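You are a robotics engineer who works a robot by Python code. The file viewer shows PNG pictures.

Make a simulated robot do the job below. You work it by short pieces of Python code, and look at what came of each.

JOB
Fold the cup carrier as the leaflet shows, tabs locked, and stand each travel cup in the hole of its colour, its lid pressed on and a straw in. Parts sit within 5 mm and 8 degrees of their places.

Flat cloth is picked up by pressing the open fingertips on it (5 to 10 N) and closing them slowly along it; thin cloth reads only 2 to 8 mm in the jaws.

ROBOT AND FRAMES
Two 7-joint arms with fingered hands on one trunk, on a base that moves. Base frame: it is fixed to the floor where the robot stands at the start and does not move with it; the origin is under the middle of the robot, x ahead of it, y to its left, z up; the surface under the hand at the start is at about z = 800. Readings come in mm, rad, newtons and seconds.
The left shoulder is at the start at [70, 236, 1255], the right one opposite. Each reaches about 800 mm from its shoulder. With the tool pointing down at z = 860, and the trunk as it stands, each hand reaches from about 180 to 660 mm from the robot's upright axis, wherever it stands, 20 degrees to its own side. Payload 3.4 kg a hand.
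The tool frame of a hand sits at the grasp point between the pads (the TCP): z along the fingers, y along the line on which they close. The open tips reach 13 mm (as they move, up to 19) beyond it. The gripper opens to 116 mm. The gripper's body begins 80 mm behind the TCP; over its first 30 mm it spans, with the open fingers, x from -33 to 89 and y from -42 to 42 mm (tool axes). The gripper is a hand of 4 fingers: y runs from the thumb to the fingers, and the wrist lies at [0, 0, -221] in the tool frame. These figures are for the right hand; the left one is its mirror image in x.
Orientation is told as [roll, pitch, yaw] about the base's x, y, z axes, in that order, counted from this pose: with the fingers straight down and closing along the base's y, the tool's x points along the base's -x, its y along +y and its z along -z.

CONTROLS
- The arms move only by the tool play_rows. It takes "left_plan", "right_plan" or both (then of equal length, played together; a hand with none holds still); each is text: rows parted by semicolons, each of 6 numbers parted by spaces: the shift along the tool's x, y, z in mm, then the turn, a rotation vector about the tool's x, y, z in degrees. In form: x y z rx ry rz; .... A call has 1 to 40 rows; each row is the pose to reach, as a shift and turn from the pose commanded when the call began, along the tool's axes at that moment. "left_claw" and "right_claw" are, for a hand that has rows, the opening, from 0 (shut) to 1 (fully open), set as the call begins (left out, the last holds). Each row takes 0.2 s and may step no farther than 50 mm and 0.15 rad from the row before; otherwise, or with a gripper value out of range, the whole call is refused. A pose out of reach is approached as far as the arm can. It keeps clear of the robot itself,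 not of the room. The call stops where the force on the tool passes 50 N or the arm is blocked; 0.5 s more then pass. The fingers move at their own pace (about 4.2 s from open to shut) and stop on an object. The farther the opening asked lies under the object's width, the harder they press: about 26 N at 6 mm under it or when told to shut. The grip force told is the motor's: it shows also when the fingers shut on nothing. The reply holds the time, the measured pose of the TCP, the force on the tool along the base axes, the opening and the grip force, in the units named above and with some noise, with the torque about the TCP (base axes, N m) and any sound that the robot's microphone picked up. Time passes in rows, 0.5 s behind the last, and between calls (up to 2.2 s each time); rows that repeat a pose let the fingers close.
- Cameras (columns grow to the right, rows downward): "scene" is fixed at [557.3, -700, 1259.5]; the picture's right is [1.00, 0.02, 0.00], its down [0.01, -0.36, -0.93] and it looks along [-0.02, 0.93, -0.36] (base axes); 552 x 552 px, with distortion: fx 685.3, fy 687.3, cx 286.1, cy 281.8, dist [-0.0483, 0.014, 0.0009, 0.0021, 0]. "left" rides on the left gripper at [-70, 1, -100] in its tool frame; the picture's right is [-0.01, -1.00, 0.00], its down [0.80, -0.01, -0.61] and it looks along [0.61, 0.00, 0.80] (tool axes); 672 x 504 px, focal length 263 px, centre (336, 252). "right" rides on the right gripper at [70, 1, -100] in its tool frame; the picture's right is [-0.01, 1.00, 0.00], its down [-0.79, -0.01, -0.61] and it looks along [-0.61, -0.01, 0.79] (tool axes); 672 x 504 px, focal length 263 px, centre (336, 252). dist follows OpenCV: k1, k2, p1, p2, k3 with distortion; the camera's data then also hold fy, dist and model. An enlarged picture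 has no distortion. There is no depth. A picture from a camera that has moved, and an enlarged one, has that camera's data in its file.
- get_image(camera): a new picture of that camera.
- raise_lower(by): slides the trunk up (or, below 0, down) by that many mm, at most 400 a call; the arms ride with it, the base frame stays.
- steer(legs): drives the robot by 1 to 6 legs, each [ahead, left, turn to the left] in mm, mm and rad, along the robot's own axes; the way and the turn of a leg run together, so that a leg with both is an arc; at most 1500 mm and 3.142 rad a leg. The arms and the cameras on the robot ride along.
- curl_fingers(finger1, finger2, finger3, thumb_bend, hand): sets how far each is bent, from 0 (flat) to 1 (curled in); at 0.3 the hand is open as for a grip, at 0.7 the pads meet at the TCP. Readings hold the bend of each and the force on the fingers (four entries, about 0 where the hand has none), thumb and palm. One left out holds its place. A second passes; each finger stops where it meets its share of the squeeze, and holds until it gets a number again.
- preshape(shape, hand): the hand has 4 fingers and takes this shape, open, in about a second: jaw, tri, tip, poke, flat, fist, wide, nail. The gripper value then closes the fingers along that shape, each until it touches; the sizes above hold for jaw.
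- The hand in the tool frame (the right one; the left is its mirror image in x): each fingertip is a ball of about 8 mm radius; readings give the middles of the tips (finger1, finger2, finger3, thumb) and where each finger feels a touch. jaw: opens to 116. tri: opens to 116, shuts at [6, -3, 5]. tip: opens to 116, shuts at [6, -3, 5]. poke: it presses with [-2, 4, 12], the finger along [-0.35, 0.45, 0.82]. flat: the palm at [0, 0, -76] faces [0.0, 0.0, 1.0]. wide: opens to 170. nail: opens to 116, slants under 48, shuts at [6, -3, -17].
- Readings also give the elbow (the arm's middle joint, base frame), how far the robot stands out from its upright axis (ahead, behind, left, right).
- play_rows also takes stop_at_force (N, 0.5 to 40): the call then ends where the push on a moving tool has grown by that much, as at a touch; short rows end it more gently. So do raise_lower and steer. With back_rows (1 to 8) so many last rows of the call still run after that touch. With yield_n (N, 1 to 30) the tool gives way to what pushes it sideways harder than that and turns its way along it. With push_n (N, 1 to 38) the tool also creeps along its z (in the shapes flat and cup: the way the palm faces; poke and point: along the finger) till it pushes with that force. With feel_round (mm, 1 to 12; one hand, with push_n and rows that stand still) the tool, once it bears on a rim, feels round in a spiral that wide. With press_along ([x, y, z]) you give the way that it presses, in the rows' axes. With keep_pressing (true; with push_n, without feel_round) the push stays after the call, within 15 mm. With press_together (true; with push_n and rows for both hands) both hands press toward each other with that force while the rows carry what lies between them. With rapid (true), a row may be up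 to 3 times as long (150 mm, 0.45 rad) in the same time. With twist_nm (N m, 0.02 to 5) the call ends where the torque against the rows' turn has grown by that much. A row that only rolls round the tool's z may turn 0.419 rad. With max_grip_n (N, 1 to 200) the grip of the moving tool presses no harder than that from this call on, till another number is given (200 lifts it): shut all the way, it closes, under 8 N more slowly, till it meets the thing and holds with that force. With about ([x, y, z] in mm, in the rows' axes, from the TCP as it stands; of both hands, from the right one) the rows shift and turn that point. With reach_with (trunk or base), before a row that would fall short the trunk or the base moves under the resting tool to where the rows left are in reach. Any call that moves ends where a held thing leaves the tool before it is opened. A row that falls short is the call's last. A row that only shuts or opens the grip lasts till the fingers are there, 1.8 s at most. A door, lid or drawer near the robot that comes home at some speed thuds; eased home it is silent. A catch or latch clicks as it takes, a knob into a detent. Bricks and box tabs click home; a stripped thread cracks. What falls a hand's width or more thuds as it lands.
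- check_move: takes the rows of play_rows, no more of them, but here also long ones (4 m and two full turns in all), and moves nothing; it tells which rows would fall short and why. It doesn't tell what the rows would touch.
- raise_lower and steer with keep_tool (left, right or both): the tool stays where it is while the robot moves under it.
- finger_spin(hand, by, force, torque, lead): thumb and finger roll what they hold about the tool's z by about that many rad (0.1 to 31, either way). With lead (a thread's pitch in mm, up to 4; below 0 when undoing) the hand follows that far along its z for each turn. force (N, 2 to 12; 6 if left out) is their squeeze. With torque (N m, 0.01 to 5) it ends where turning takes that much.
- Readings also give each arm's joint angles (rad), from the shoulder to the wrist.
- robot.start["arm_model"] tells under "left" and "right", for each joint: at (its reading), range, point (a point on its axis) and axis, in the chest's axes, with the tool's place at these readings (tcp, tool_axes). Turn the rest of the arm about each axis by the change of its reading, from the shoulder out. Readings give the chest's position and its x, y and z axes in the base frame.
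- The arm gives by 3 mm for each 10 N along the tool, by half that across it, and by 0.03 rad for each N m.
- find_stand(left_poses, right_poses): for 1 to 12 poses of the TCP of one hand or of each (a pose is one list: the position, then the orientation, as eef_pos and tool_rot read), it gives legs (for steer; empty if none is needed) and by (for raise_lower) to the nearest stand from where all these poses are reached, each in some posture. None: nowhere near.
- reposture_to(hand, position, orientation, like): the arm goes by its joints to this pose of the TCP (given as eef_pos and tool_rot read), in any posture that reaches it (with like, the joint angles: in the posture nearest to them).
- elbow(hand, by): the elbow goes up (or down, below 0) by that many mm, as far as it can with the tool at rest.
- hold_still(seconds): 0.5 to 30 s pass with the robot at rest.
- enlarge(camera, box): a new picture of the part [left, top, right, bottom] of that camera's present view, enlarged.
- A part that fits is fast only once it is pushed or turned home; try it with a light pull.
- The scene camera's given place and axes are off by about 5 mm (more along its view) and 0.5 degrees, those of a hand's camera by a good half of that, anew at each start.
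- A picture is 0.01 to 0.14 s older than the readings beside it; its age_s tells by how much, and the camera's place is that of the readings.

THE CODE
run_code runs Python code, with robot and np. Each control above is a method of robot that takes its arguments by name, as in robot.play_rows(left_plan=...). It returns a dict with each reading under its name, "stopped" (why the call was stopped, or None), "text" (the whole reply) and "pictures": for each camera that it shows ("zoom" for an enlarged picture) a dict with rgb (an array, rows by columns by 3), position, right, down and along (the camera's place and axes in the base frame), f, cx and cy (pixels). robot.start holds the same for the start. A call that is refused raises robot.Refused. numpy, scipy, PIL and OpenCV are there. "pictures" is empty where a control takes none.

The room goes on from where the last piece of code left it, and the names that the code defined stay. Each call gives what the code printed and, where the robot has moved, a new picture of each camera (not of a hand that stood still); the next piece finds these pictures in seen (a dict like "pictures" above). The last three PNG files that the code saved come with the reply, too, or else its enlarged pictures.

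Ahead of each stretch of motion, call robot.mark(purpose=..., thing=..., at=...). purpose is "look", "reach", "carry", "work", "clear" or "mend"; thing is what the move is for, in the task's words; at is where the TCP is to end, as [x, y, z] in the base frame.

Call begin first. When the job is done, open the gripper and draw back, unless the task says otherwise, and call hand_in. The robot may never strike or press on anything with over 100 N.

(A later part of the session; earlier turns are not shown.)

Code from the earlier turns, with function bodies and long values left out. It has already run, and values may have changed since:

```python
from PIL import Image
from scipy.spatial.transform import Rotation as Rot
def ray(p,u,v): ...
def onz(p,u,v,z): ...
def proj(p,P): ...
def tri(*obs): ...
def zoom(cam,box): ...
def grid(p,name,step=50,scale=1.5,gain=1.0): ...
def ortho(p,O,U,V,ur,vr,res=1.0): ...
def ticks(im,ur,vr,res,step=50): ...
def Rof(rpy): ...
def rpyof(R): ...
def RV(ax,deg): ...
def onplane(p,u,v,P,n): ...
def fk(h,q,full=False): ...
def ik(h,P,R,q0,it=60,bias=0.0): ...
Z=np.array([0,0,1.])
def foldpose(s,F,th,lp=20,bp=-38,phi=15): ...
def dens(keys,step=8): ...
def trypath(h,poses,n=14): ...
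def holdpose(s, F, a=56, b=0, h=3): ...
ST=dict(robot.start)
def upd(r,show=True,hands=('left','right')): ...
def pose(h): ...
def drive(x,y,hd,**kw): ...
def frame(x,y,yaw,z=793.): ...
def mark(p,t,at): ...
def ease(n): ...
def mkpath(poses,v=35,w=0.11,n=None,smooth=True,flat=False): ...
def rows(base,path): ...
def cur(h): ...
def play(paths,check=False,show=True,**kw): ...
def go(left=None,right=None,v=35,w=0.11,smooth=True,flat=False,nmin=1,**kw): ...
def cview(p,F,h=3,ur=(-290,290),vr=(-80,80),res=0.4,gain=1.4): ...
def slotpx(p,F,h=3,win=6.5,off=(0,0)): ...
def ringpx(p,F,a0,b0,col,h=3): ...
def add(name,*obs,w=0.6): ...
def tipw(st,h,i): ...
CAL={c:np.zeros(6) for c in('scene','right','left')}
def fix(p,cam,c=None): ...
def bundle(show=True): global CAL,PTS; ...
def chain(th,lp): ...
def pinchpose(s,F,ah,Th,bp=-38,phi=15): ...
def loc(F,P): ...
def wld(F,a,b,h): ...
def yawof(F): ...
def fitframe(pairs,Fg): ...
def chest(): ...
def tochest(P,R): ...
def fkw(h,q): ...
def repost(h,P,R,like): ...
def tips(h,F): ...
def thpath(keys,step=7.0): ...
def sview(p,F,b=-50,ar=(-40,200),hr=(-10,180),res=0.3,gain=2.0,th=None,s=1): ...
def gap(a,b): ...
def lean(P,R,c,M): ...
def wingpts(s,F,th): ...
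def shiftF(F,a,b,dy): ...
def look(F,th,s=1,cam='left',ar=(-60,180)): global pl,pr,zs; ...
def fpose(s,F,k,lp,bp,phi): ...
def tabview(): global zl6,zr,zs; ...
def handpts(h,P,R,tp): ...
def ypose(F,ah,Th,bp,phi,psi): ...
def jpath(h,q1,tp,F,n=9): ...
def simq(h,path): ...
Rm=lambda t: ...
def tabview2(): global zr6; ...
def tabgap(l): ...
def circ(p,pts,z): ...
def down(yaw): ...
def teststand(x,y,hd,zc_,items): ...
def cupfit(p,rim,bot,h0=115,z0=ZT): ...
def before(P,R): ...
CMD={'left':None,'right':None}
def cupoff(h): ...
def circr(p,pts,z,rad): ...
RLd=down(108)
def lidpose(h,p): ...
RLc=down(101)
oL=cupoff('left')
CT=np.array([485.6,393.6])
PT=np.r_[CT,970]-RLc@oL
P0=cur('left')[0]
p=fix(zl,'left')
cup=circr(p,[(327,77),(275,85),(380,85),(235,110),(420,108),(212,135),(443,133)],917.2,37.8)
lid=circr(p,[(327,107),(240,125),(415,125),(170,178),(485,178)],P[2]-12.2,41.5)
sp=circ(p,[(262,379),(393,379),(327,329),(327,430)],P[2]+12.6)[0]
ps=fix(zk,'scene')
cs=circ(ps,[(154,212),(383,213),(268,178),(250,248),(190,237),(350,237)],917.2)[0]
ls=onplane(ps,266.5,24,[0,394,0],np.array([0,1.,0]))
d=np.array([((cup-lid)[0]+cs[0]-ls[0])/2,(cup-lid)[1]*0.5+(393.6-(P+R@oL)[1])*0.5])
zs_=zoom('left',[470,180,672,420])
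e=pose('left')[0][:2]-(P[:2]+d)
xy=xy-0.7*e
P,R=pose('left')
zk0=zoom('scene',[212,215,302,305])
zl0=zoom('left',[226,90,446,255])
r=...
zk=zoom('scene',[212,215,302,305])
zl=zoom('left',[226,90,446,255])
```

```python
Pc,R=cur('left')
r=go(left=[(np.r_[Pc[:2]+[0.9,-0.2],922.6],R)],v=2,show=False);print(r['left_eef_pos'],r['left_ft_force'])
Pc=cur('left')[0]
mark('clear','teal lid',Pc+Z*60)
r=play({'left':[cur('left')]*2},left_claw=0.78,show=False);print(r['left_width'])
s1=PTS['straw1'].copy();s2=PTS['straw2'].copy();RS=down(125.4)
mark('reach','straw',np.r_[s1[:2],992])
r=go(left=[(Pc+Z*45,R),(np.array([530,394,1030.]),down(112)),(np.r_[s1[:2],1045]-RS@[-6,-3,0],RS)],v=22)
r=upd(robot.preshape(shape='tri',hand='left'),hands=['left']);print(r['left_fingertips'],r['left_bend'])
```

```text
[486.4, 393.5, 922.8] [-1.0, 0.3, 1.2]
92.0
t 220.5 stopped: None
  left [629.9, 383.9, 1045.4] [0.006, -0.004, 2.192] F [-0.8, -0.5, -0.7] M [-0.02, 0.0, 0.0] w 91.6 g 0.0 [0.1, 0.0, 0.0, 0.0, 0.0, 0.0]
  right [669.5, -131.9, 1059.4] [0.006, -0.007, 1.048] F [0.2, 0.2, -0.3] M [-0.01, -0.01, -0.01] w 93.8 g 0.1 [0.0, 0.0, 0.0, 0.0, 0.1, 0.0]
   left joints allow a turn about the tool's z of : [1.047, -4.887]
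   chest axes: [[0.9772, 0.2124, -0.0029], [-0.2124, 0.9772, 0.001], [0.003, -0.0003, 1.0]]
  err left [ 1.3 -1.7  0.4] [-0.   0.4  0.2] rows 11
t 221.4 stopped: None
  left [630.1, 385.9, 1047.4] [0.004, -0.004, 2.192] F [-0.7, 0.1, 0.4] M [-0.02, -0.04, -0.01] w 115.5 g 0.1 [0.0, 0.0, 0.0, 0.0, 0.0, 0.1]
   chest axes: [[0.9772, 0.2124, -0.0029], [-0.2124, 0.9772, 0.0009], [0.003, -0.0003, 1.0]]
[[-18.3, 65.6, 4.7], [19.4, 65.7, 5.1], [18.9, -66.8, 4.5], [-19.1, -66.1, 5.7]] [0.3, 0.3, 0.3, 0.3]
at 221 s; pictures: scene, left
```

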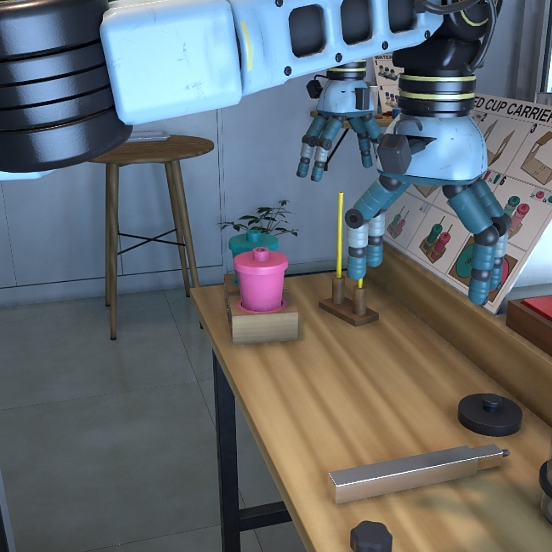

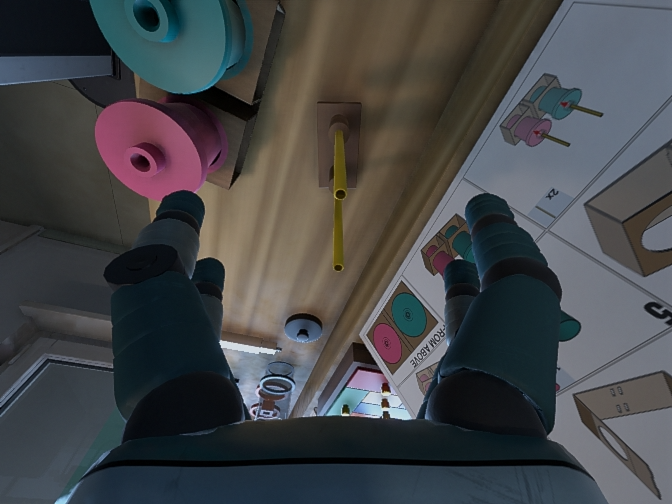

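```python
zl14=zoom('left',[280,170,400,280]);zl15=zoom('left',[85,0,265,205])
P0=cur('left')[0]
r=go(left=[(np.r_[P0[:2],1024],RS)],nmin=14,left_claw=0.2)
print(r['left_fingertips'],r['left_bend'])
Image.fromarray(np.hstack([zl14['rgb'],zl15['rgb']])).save('a.png')
```

```text
t 226.3 stopped: None
  left [628.8, 385.3, 1023.8] [0.004, -0.004, 2.192] F [-1.2, 0.7, 0.0] M [0.01, -0.02, -0.04] w 22.9 g 0.2 [0.1, 0.0, 0.1, 0.0, 0.0, 0.0]
  right [669.6, -131.8, 1059.3] [0.006, -0.007, 1.048] F [0.2, -0.6, 0.4] M [-0.01, 0.03, -0.02] w 93.8 g 0.1 [0.1, 0.0, 0.0, 0.0, 0.1, 0.1]
   left joints allow a turn about the tool's z of : [1.047, -4.887]
   chest axes: [[0.9772, 0.2124, -0.0029], [-0.2124, 0.9772, 0.001], [0.003, -0.0003, 1.0]]
  err left [ 0.2 -0.3 -0.2] [0.1 0.3 0.2] rows 14
[[-19.2, 20.2, 5.2], [18.9, 20.3, 5.4], [18.3, -20.3, 5.6], [-19.4, -20.6, 4.6]] [0.62, 0.62, 0.62, 0.62]
at 226 s; pictures: scene, left, a.png
```

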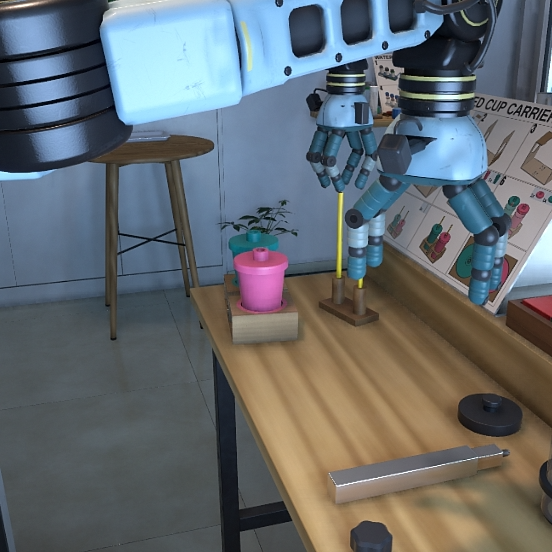

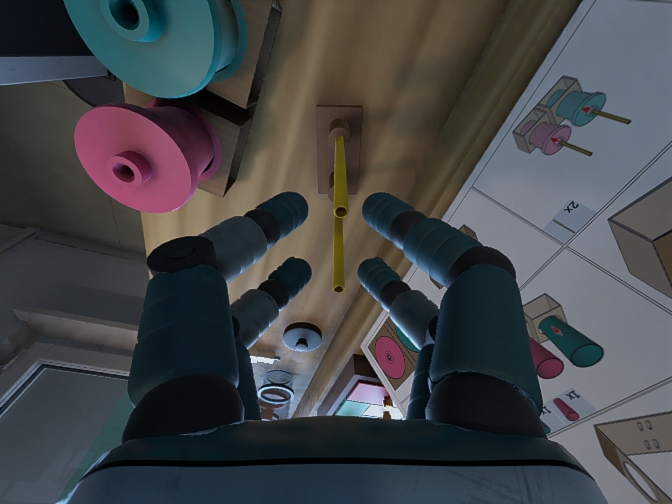

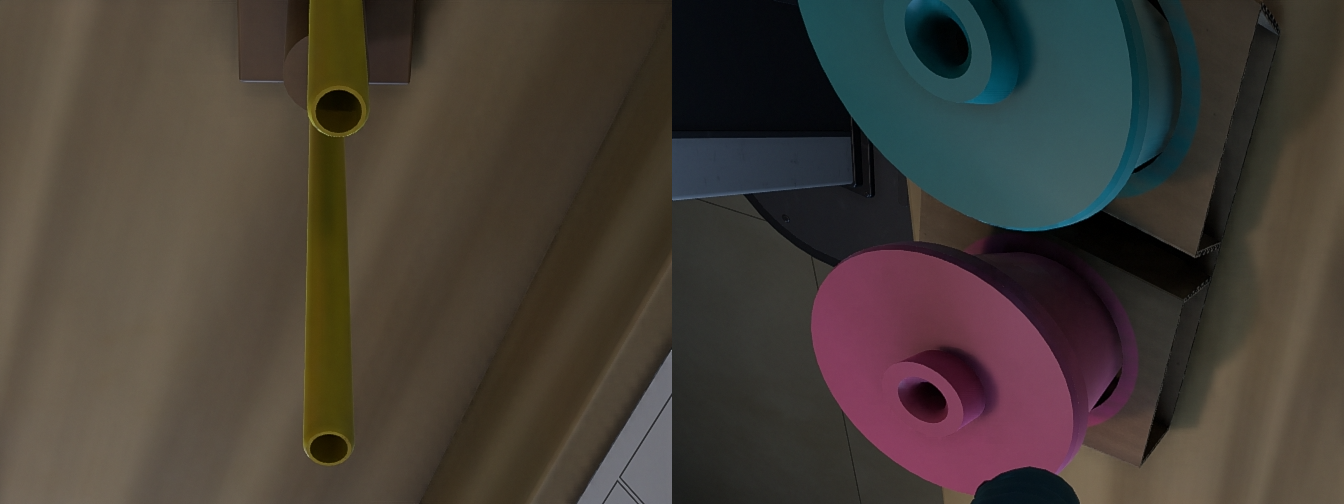

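```python
from PIL import Image
r=robot.get_image(camera='left'); pl=r['pictures']['left']
print(r['text'])
Image.fromarray(pl['rgb']).resize((1344,1008),Image.LANCZOS).save('l.png')
r=robot.get_image(camera='scene'); ps=r['pictures']['scene']
Image.fromarray(ps['rgb']).resize((1104,1104),Image.LANCZOS).save('s.png')
print(ST['left_fingertips'],ST['left_bend'],pose('left'))
print(proj(fix(pl,'left'),[s1,s2]),proj(fix(ps,'scene'),[s1,s2]),s1,s2)
print(CAL)
```

```text
taken
[[-19.2, 20.2, 5.2], [18.9, 20.3, 5.4], [18.3, -20.3, 5.6], [-19.4, -20.6, 4.6]] [0.62, 0.62, 0.62, 0.62] (array([ 628.8,  385.3, 1023.8]), array([[ 0.6, -0.8, -0. ],
       [-0.8, -0.6,  0. ],
       [-0. ,  0. , -1. ]]))
[[341.5 215.2]
 [339.4 291.5]] [[340.8 192.5]
 [363.4 199.5]] [ 627.6  392.2 1001.4] [ 660.1  346.4 1001.4]
{'scene': array([ 4.7, -5.3,  7.4, -0.1, -0.2,  0.2]), 'right': array([ 0.7,  2.2,  1.5,  0.1, -0.1, -0. ]), 'left': array([-0.5, -2.6, -1.1,  0.4,  0. ,  0.1])}
at 226 s; pictures: l.png, s.png
```

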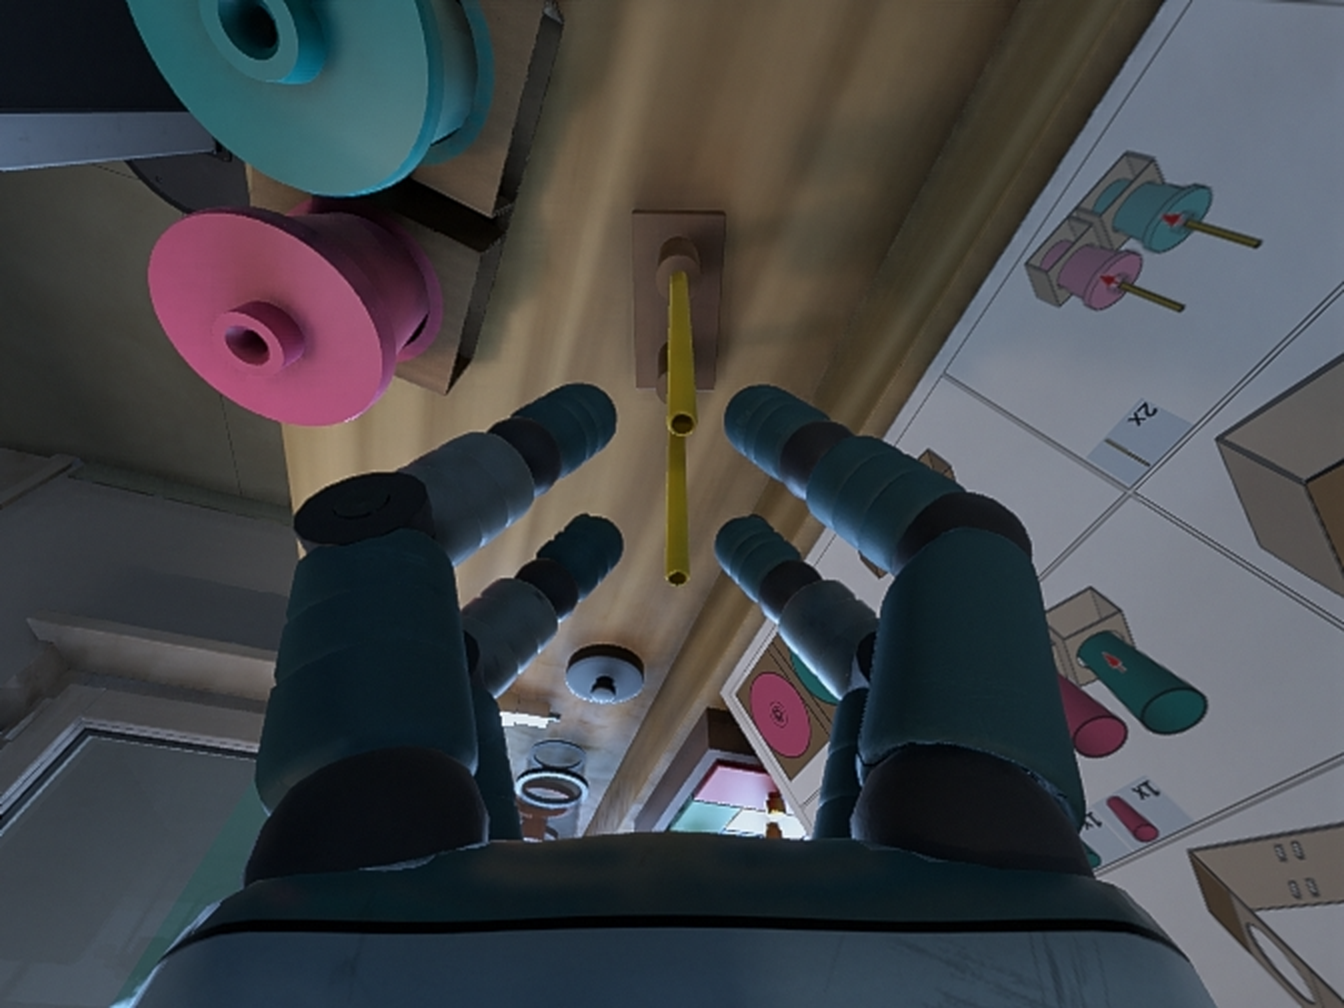

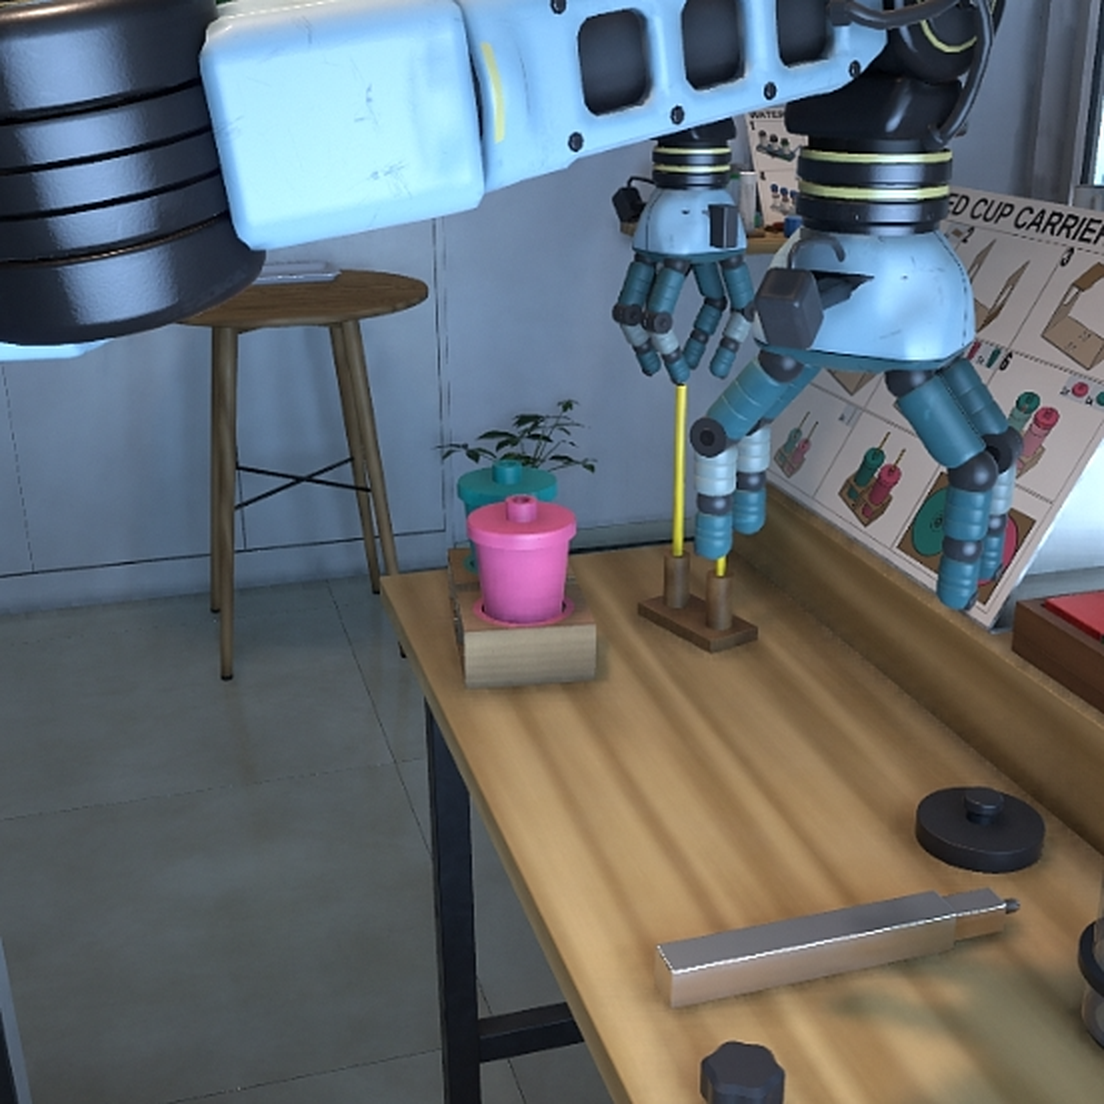

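```python
from PIL import ImageDraw
zl=zoom('left',[256,160,416,320])
q=fix(zl,'left')
im=Image.fromarray(zl['rgb']);d=ImageDraw.Draw(im)
for i in range(4):
    T=tipw(ST,'left',i)
    for cam,col in ((q,'red'),(zl,'lime')):
        u,v=proj(cam,T)[0]; rr=8*cam['f']/((T-cam['position'])@cam['along'])
        d.ellipse([u-rr,v-rr,u+rr,v+rr],outline=col)
for s in (s1,s2):
    u,v=proj(q,s)[0]; d.line([u-5,v,u+5,v],fill='red');d.line([u,v-5,u,v+5],fill='red')
im=im.resize((im.width*2,im.height*2),Image.LANCZOS);im.save('a.png')
print(zl['rgb'].shape)
zs=zoom('scene',[300,140,390,230])
qs=fix(zs,'scene')
im=Image.fromarray(zs['rgb']);d=ImageDraw.Draw(im)
for i in range(4):
    T=tipw(ST,'left',i)
    u,v=proj(qs,T)[0]; rr=8*qs['f']/((T-qs['position'])@qs['along'])
    d.ellipse([u-rr,v-rr,u+rr,v+rr],outline='red')
u,v=proj(qs,s1)[0]; d.line([u-5,v,u+5,v],fill='red');d.line([u,v-5,u,v+5],fill='red')
im=im.resize((im.width*2,im.height*2),Image.LANCZOS);im.save('b.png')
```

```text
(504, 672, 3)
at 226 s; pictures: a.png, b.png
```

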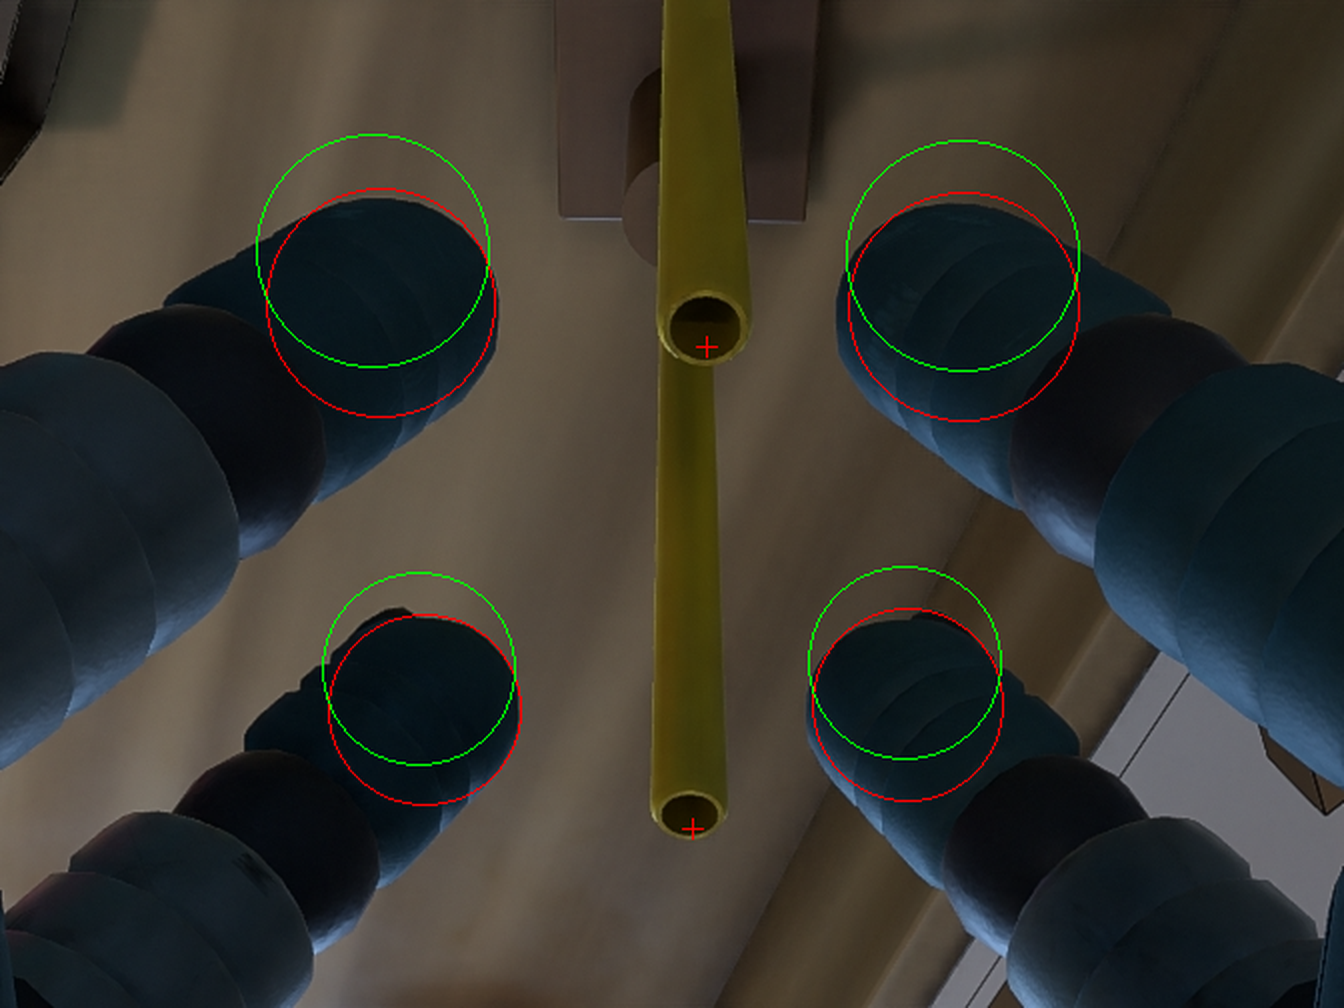

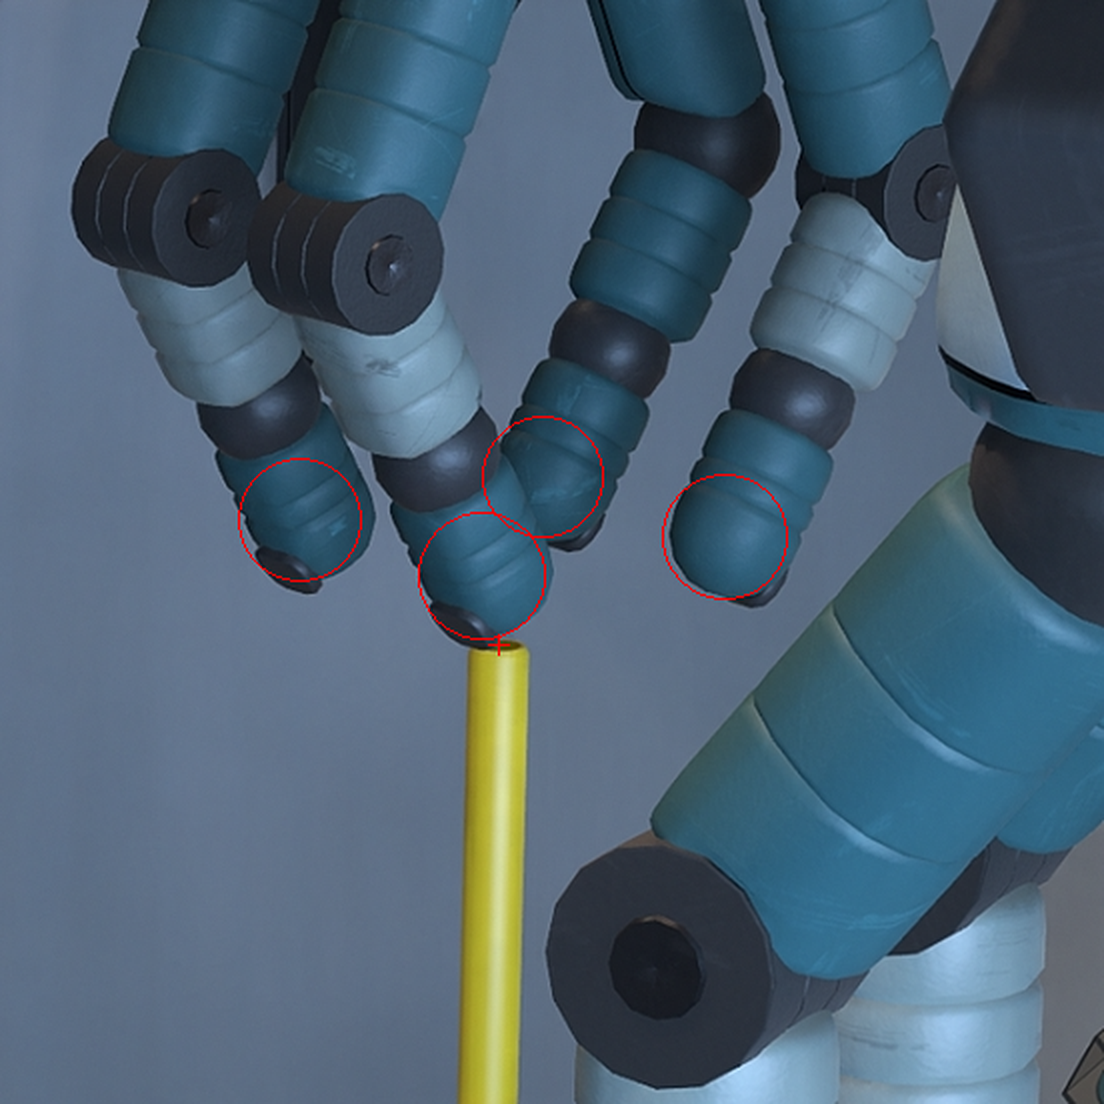

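```python
np.set_printoptions(precision=2,suppress=True)
X,res=tri((q,705/2-0.25,328/2-0.25),(qs,499/2-.25,647/2-.25));print(X,res)
P,R=pose('left')
print('tool',R.T@(X-P))
X2=onz(q,689/2-.25,814/2-.25,X[2]);print(X2,R.T@(X2-P))
print('diam',93/2/q['f']*((X-q['position'])@q['along']))
print(cur('left'),P,np.degrees(Rot.from_matrix(R@cur('left')[1].T).as_rotvec()))
# straw base (socket)
zb=zoom('left',[299,100,379,180]);Image.fromarray(zb['rgb']).resize((1344,1008),Image.LANCZOS).save('a.png')
zc=zoom('scene',[280,180,410,310]);Image.fromarray(zc['rgb']).resize((1104,1104),Image.LANCZOS).save('b.png')
```

```text
[ 627.11  393.33 1000.7 ] [0.5, 0.5]
tool [-7.42 -3.4  23.11]
[ 658.77  347.36 1000.7 ] [48.39 -2.38 22.89]
diam 7.723801239007374
(array([ 628.64,  385.62, 1024.  ]), array([[ 0.58, -0.82,  0.  ],
       [-0.82, -0.58, -0.  ],
       [ 0.  ,  0.  , -1.  ]])) [ 628.8  385.3 1023.8] [0.05 0.32 0.19]
at 226 s; pictures: a.png, b.png
```

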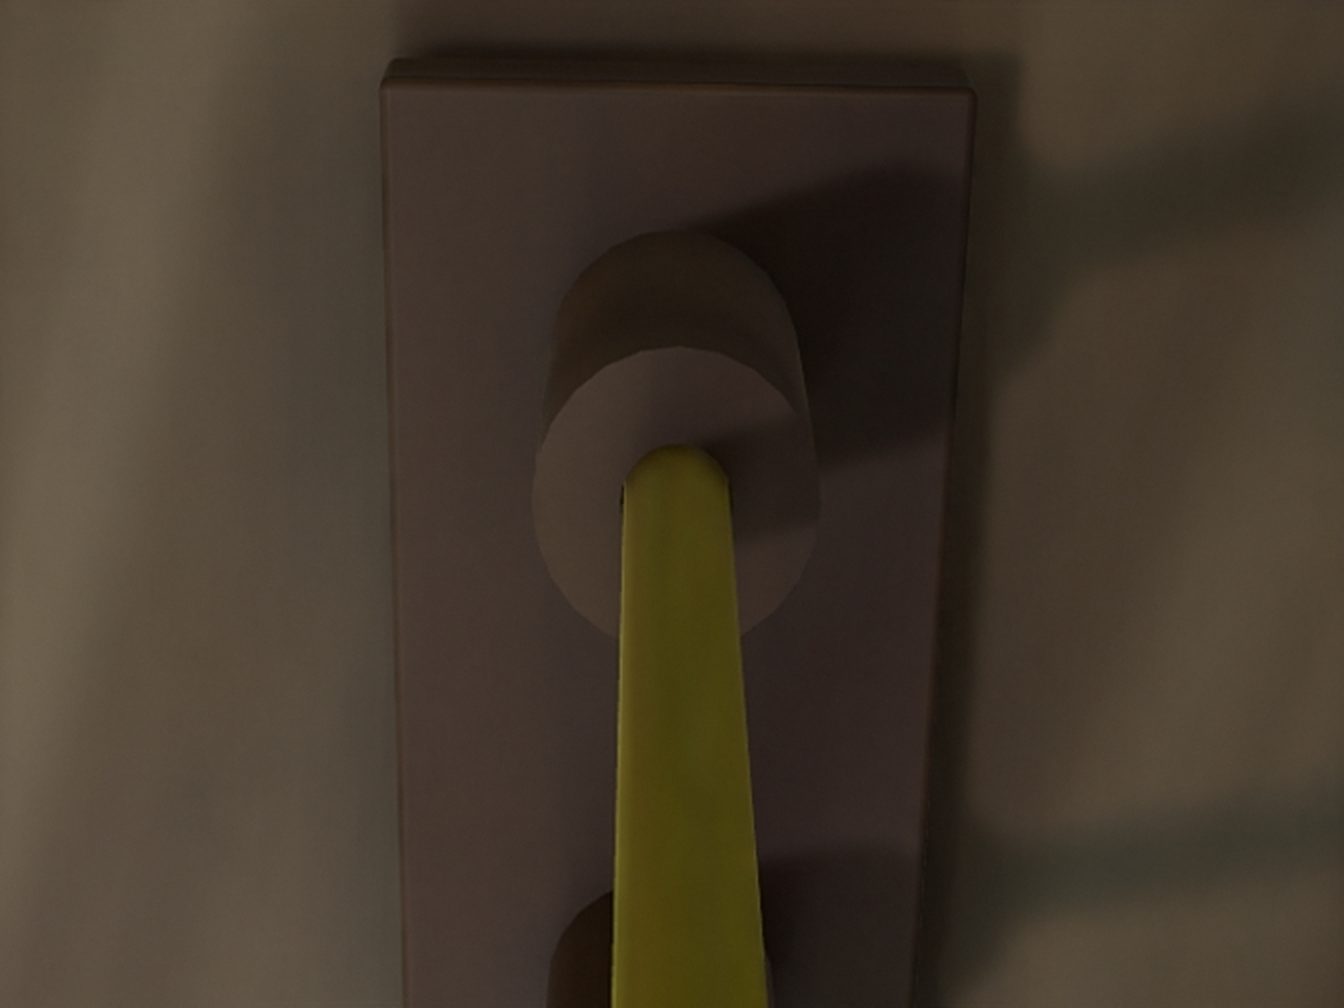

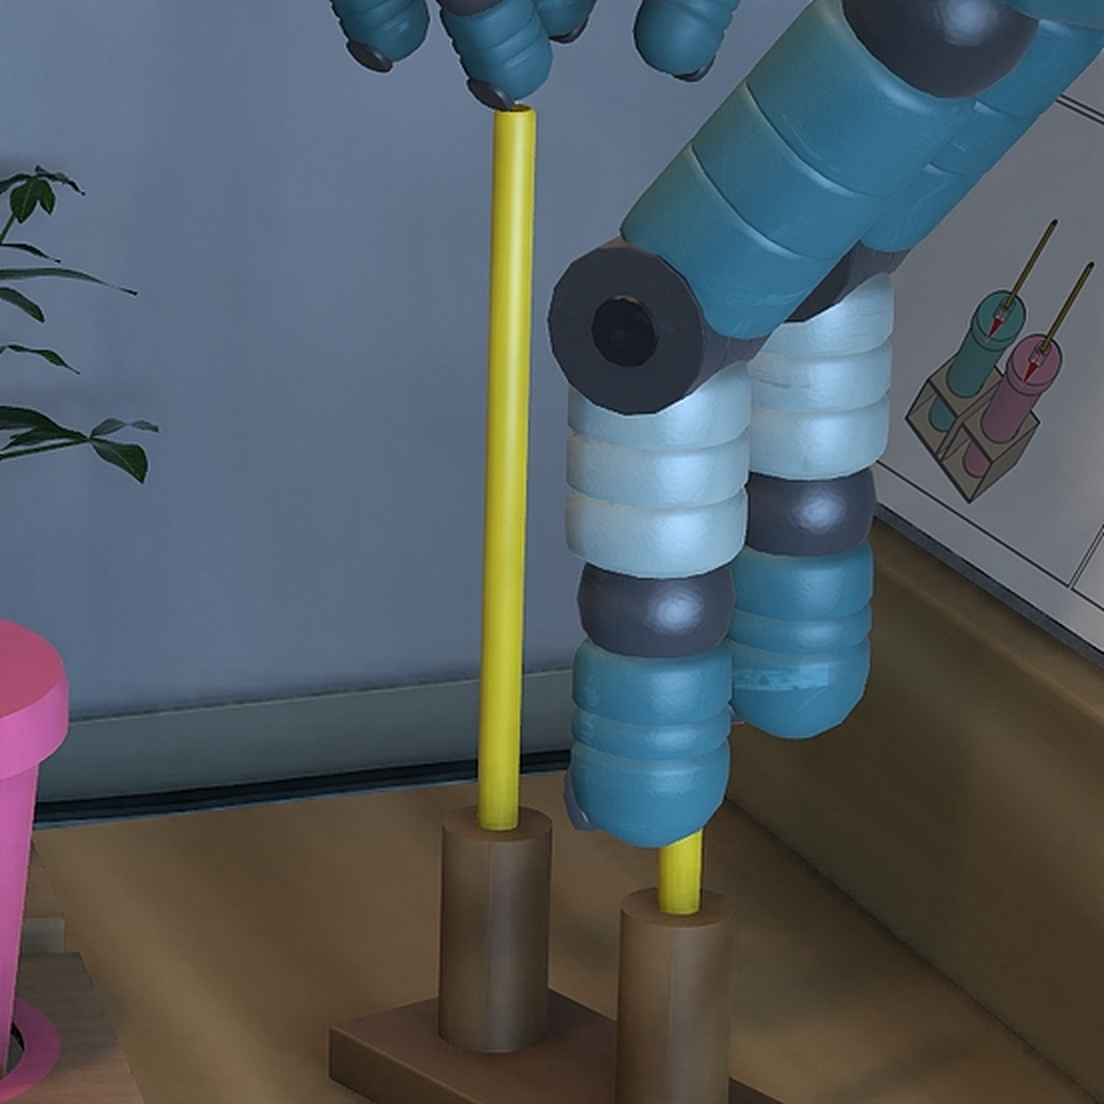

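```python
s1=X.copy();s2=X2.copy()
G1=s1-RS@np.array([-19.3,-0.2,0]);G1[2]=990.5
mark('reach','straw',G1)
r=go(left=[(G1,RS)],v=12,w=0.1)
print(ST['left_fingertips'])
zl=zoom('left',[236,150,436,350]);q=fix(zl,'left')
im=Image.fromarray(zl['rgb']);d=ImageDraw.Draw(im)
for i in range(4):
    T=tipw(ST,'left',i);u,v=proj(q,T)[0]; rr=8*q['f']/((T-q['position'])@q['along']);d.ellipse([u-rr,v-rr,u+rr,v+rr],outline='red')
for s in (s1,s2):
    u,v=proj(q,s)[0]; d.line([u-5,v,u+5,v],fill='red');d.line([u,v-5,u,v+5],fill='red')
im.resize((im.width*2,im.height*2),Image.LANCZOS).save('a.png')
```

```text
t 227.3 stopped: None
  left [638.7, 375.4, 992.0] [0.006, -0.005, 2.192] F [-0.3, 0.6, -0.1] M [0.0, -0.03, 0.03] w 22.9 g 0.0 [0.0, 0.0, 0.1, 0.1, 0.0, 0.0]
  right [669.6, -131.9, 1059.3] [0.006, -0.007, 1.048] F [-0.5, 0.4, 0.9] M [-0.02, 0.02, -0.01] w 93.8 g 0.0 [0.1, 0.0, 0.0, 0.1, 0.1, 0.1]
   left joints allow a turn about the tool's z of : [1.047, -5.061]
   chest axes: [[0.9772, 0.2124, -0.0029], [-0.2124, 0.9772, 0.001], [0.0031, -0.0004, 1.0]]
  err left [ 0.57 -2.08  1.5 ] [0.03 0.45 0.19] rows 3
[[-19.2, 20.2, 5.2], [18.9, 20.3, 5.4], [18.3, -20.3, 5.6], [-19.4, -20.6, 4.6]]
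at 227 s; pictures: scene, left, a.png
```

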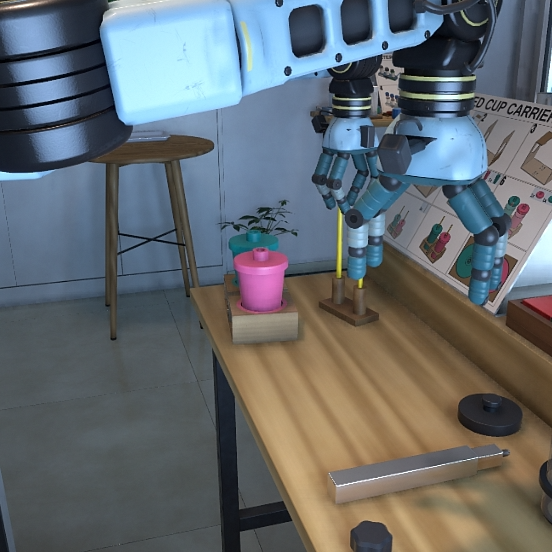

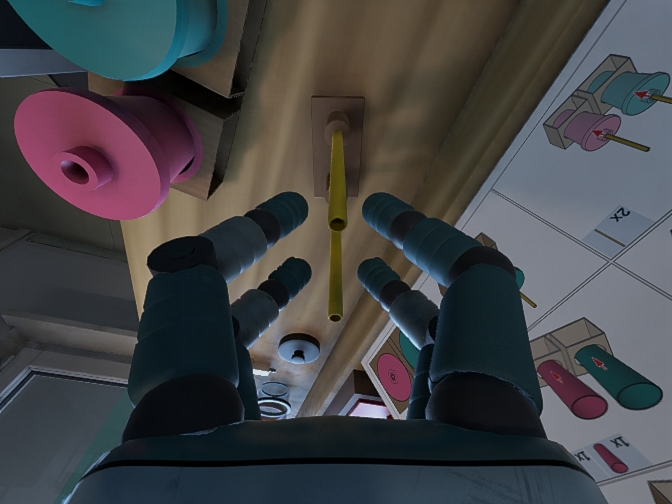

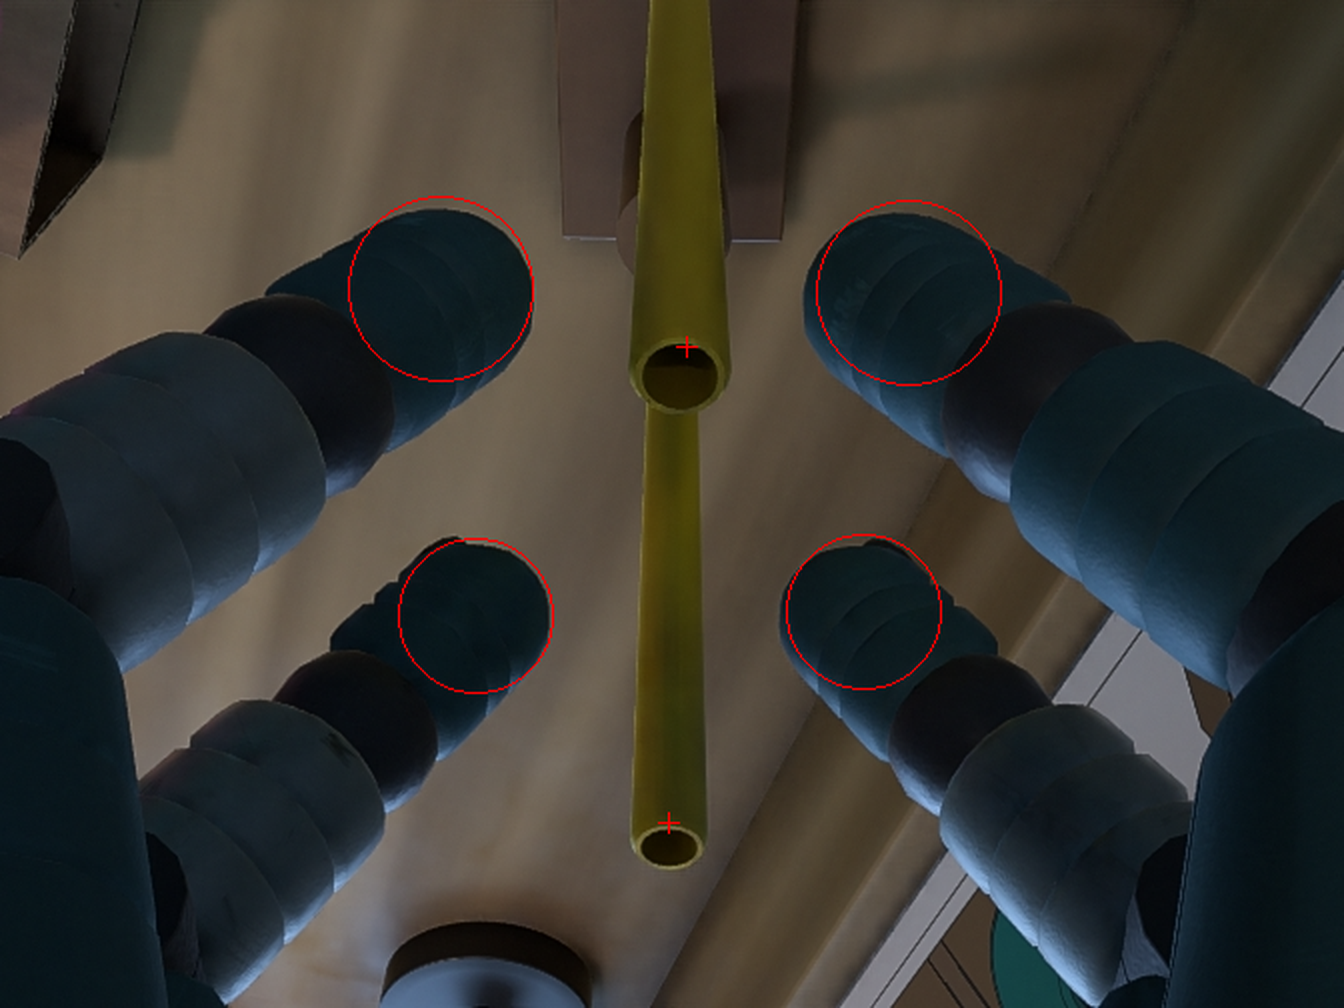

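```python
P,R=pose('left')
Xn=onz(q,680/2-.25,374/2-.25,s1[2]);print(Xn,R.T@(Xn-P))
print('cam in tool',R.T@(zl['position']-P))
r=robot.get_image(camera='left');print({k:v for k,v in r.items() if k!='pictures'})
pl=r['pictures']['left'];print(R.T@(pl['position']-P))
zl=zoom('left',[236,150,436,350]);q=fix(zl,'left')
im=Image.fromarray(zl['rgb']);d=ImageDraw.Draw(im)
for s in (s1,s2):
    u,v=proj(q,s)[0]; d.line([u-5,v,u+5,v],fill='red');d.line([u,v-5,u,v+5],fill='red')
im.resize((im.width*2,im.height*2),Image.LANCZOS).save('a.png')
zs=zoom('scene',[300,160,370,230]);qs=fix(zs,'scene')
im=Image.fromarray(zs['rgb']);d=ImageDraw.Draw(im)
for i in range(4):
    T=tipw(ST,'left',i);u,v=proj(qs,T)[0]; rr=8*qs['f']/((T-qs['position'])@qs['along']);d.ellipse([u-rr,v-rr,u+rr,v+rr],outline='red')
im.resize((im.width*2,im.height*2),Image.LANCZOS).save('b.png')
```

```text
[ 628.05  391.14 1000.7 ] [-19.04  -0.45  -8.61]
cam in tool [-70.5    0.3  -99.85]
{'stopped': None, 'text': 'taken', 'taken': ''}
[-70.5    0.3  -99.85]
at 227 s; pictures: a.png, b.png
```

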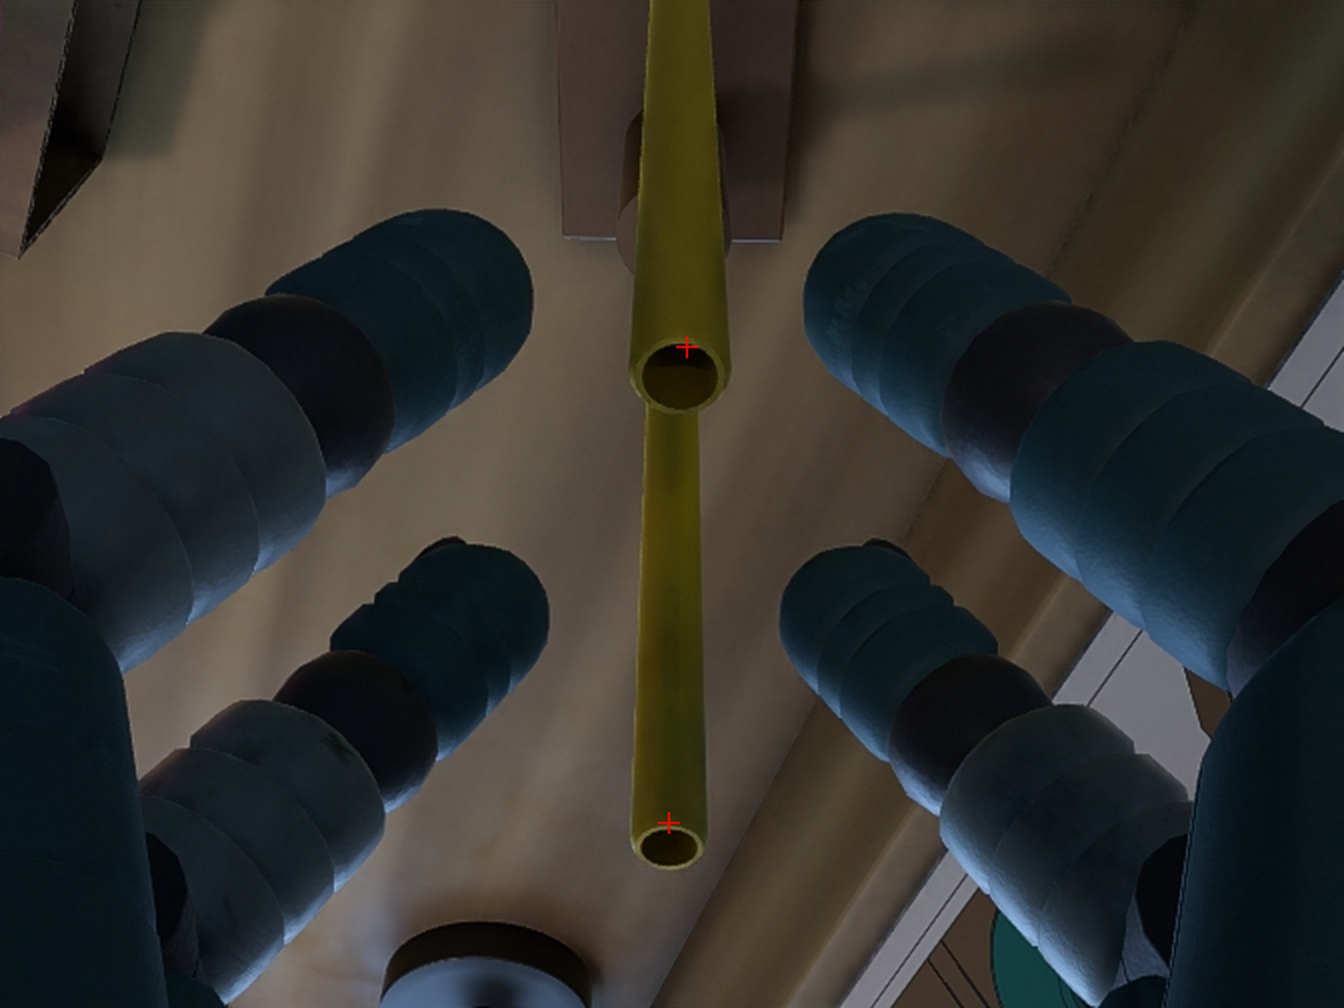

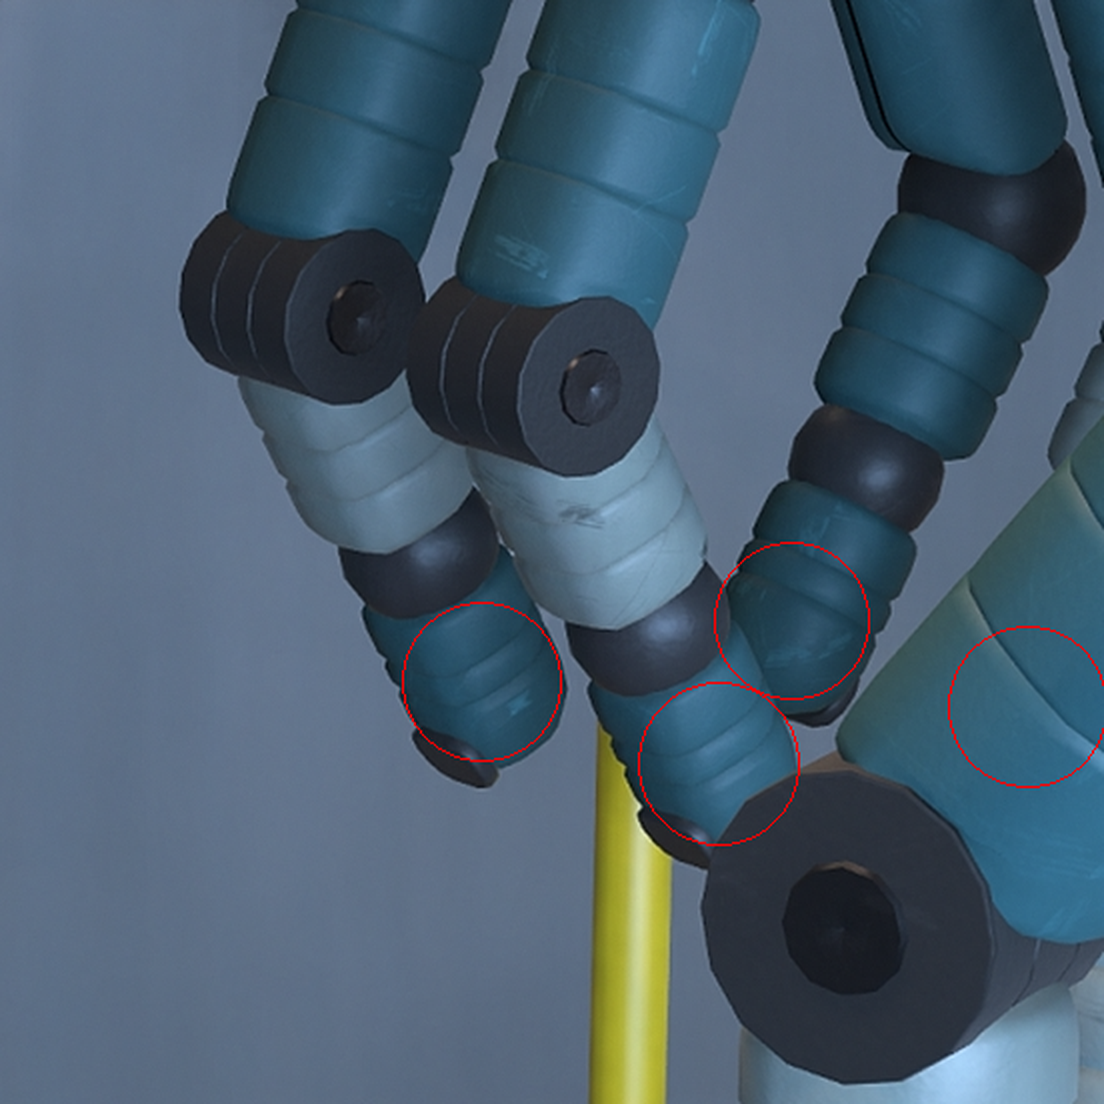

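```python
r=play({'left':[(G1,RS)]*2},left_claw=0,max_grip_n=8)
print(ST['left_fingertips'],ST['left_bend'],r.get('left_touch'))
zl=zoom('left',[236,150,436,350]);q=fix(zl,'left')
Image.fromarray(zl['rgb']).resize((1344,1008),Image.LANCZOS).save('a.png')
```

```text
t 229.1 stopped: None
  left [638.8, 375.5, 992.1] [0.004, -0.004, 2.192] F [-1.4, -0.1, 0.1] M [-0.01, 0.01, -0.02] w 0.0 g 8.1 [7.6, 0.0, 0.1, 0.1, 7.8, 0.0]
  right [669.6, -131.9, 1059.3] [0.006, -0.007, 1.048] F [-0.1, 0.7, -0.4] M [0.02, 0.01, -0.02] w 93.8 g 0.1 [0.0, 0.0, 0.0, 0.0, 0.0, 0.0]
   left_mean force : [0.04, -0.16, 0.17]
   left_touch : [[-20.0, 4.9, 4.9], None, None, [-19.7, -3.0, 4.7]]
   right_mean force : [0.02, 0.19, -0.2]
   left joints allow a turn about the tool's z of : [1.047, -5.061]
   chest axes: [[0.9772, 0.2124, -0.0029], [-0.2124, 0.9772, 0.001], [0.003, -0.0004, 1.0]]
  err left [ 0.67 -1.98  1.6 ] [0.05 0.32 0.19] rows 2
[[-19.4, 9.8, 5.0], [19.2, 7.6, 4.4], [18.7, -3.2, 4.1], [-19.6, -8.8, 3.7]] [0.68, 0.71, 0.72, 0.7] [[-20.0, 4.9, 4.9], None, None, [-19.7, -3.0, 4.7]]
at 229 s; pictures: scene, left, a.png
```

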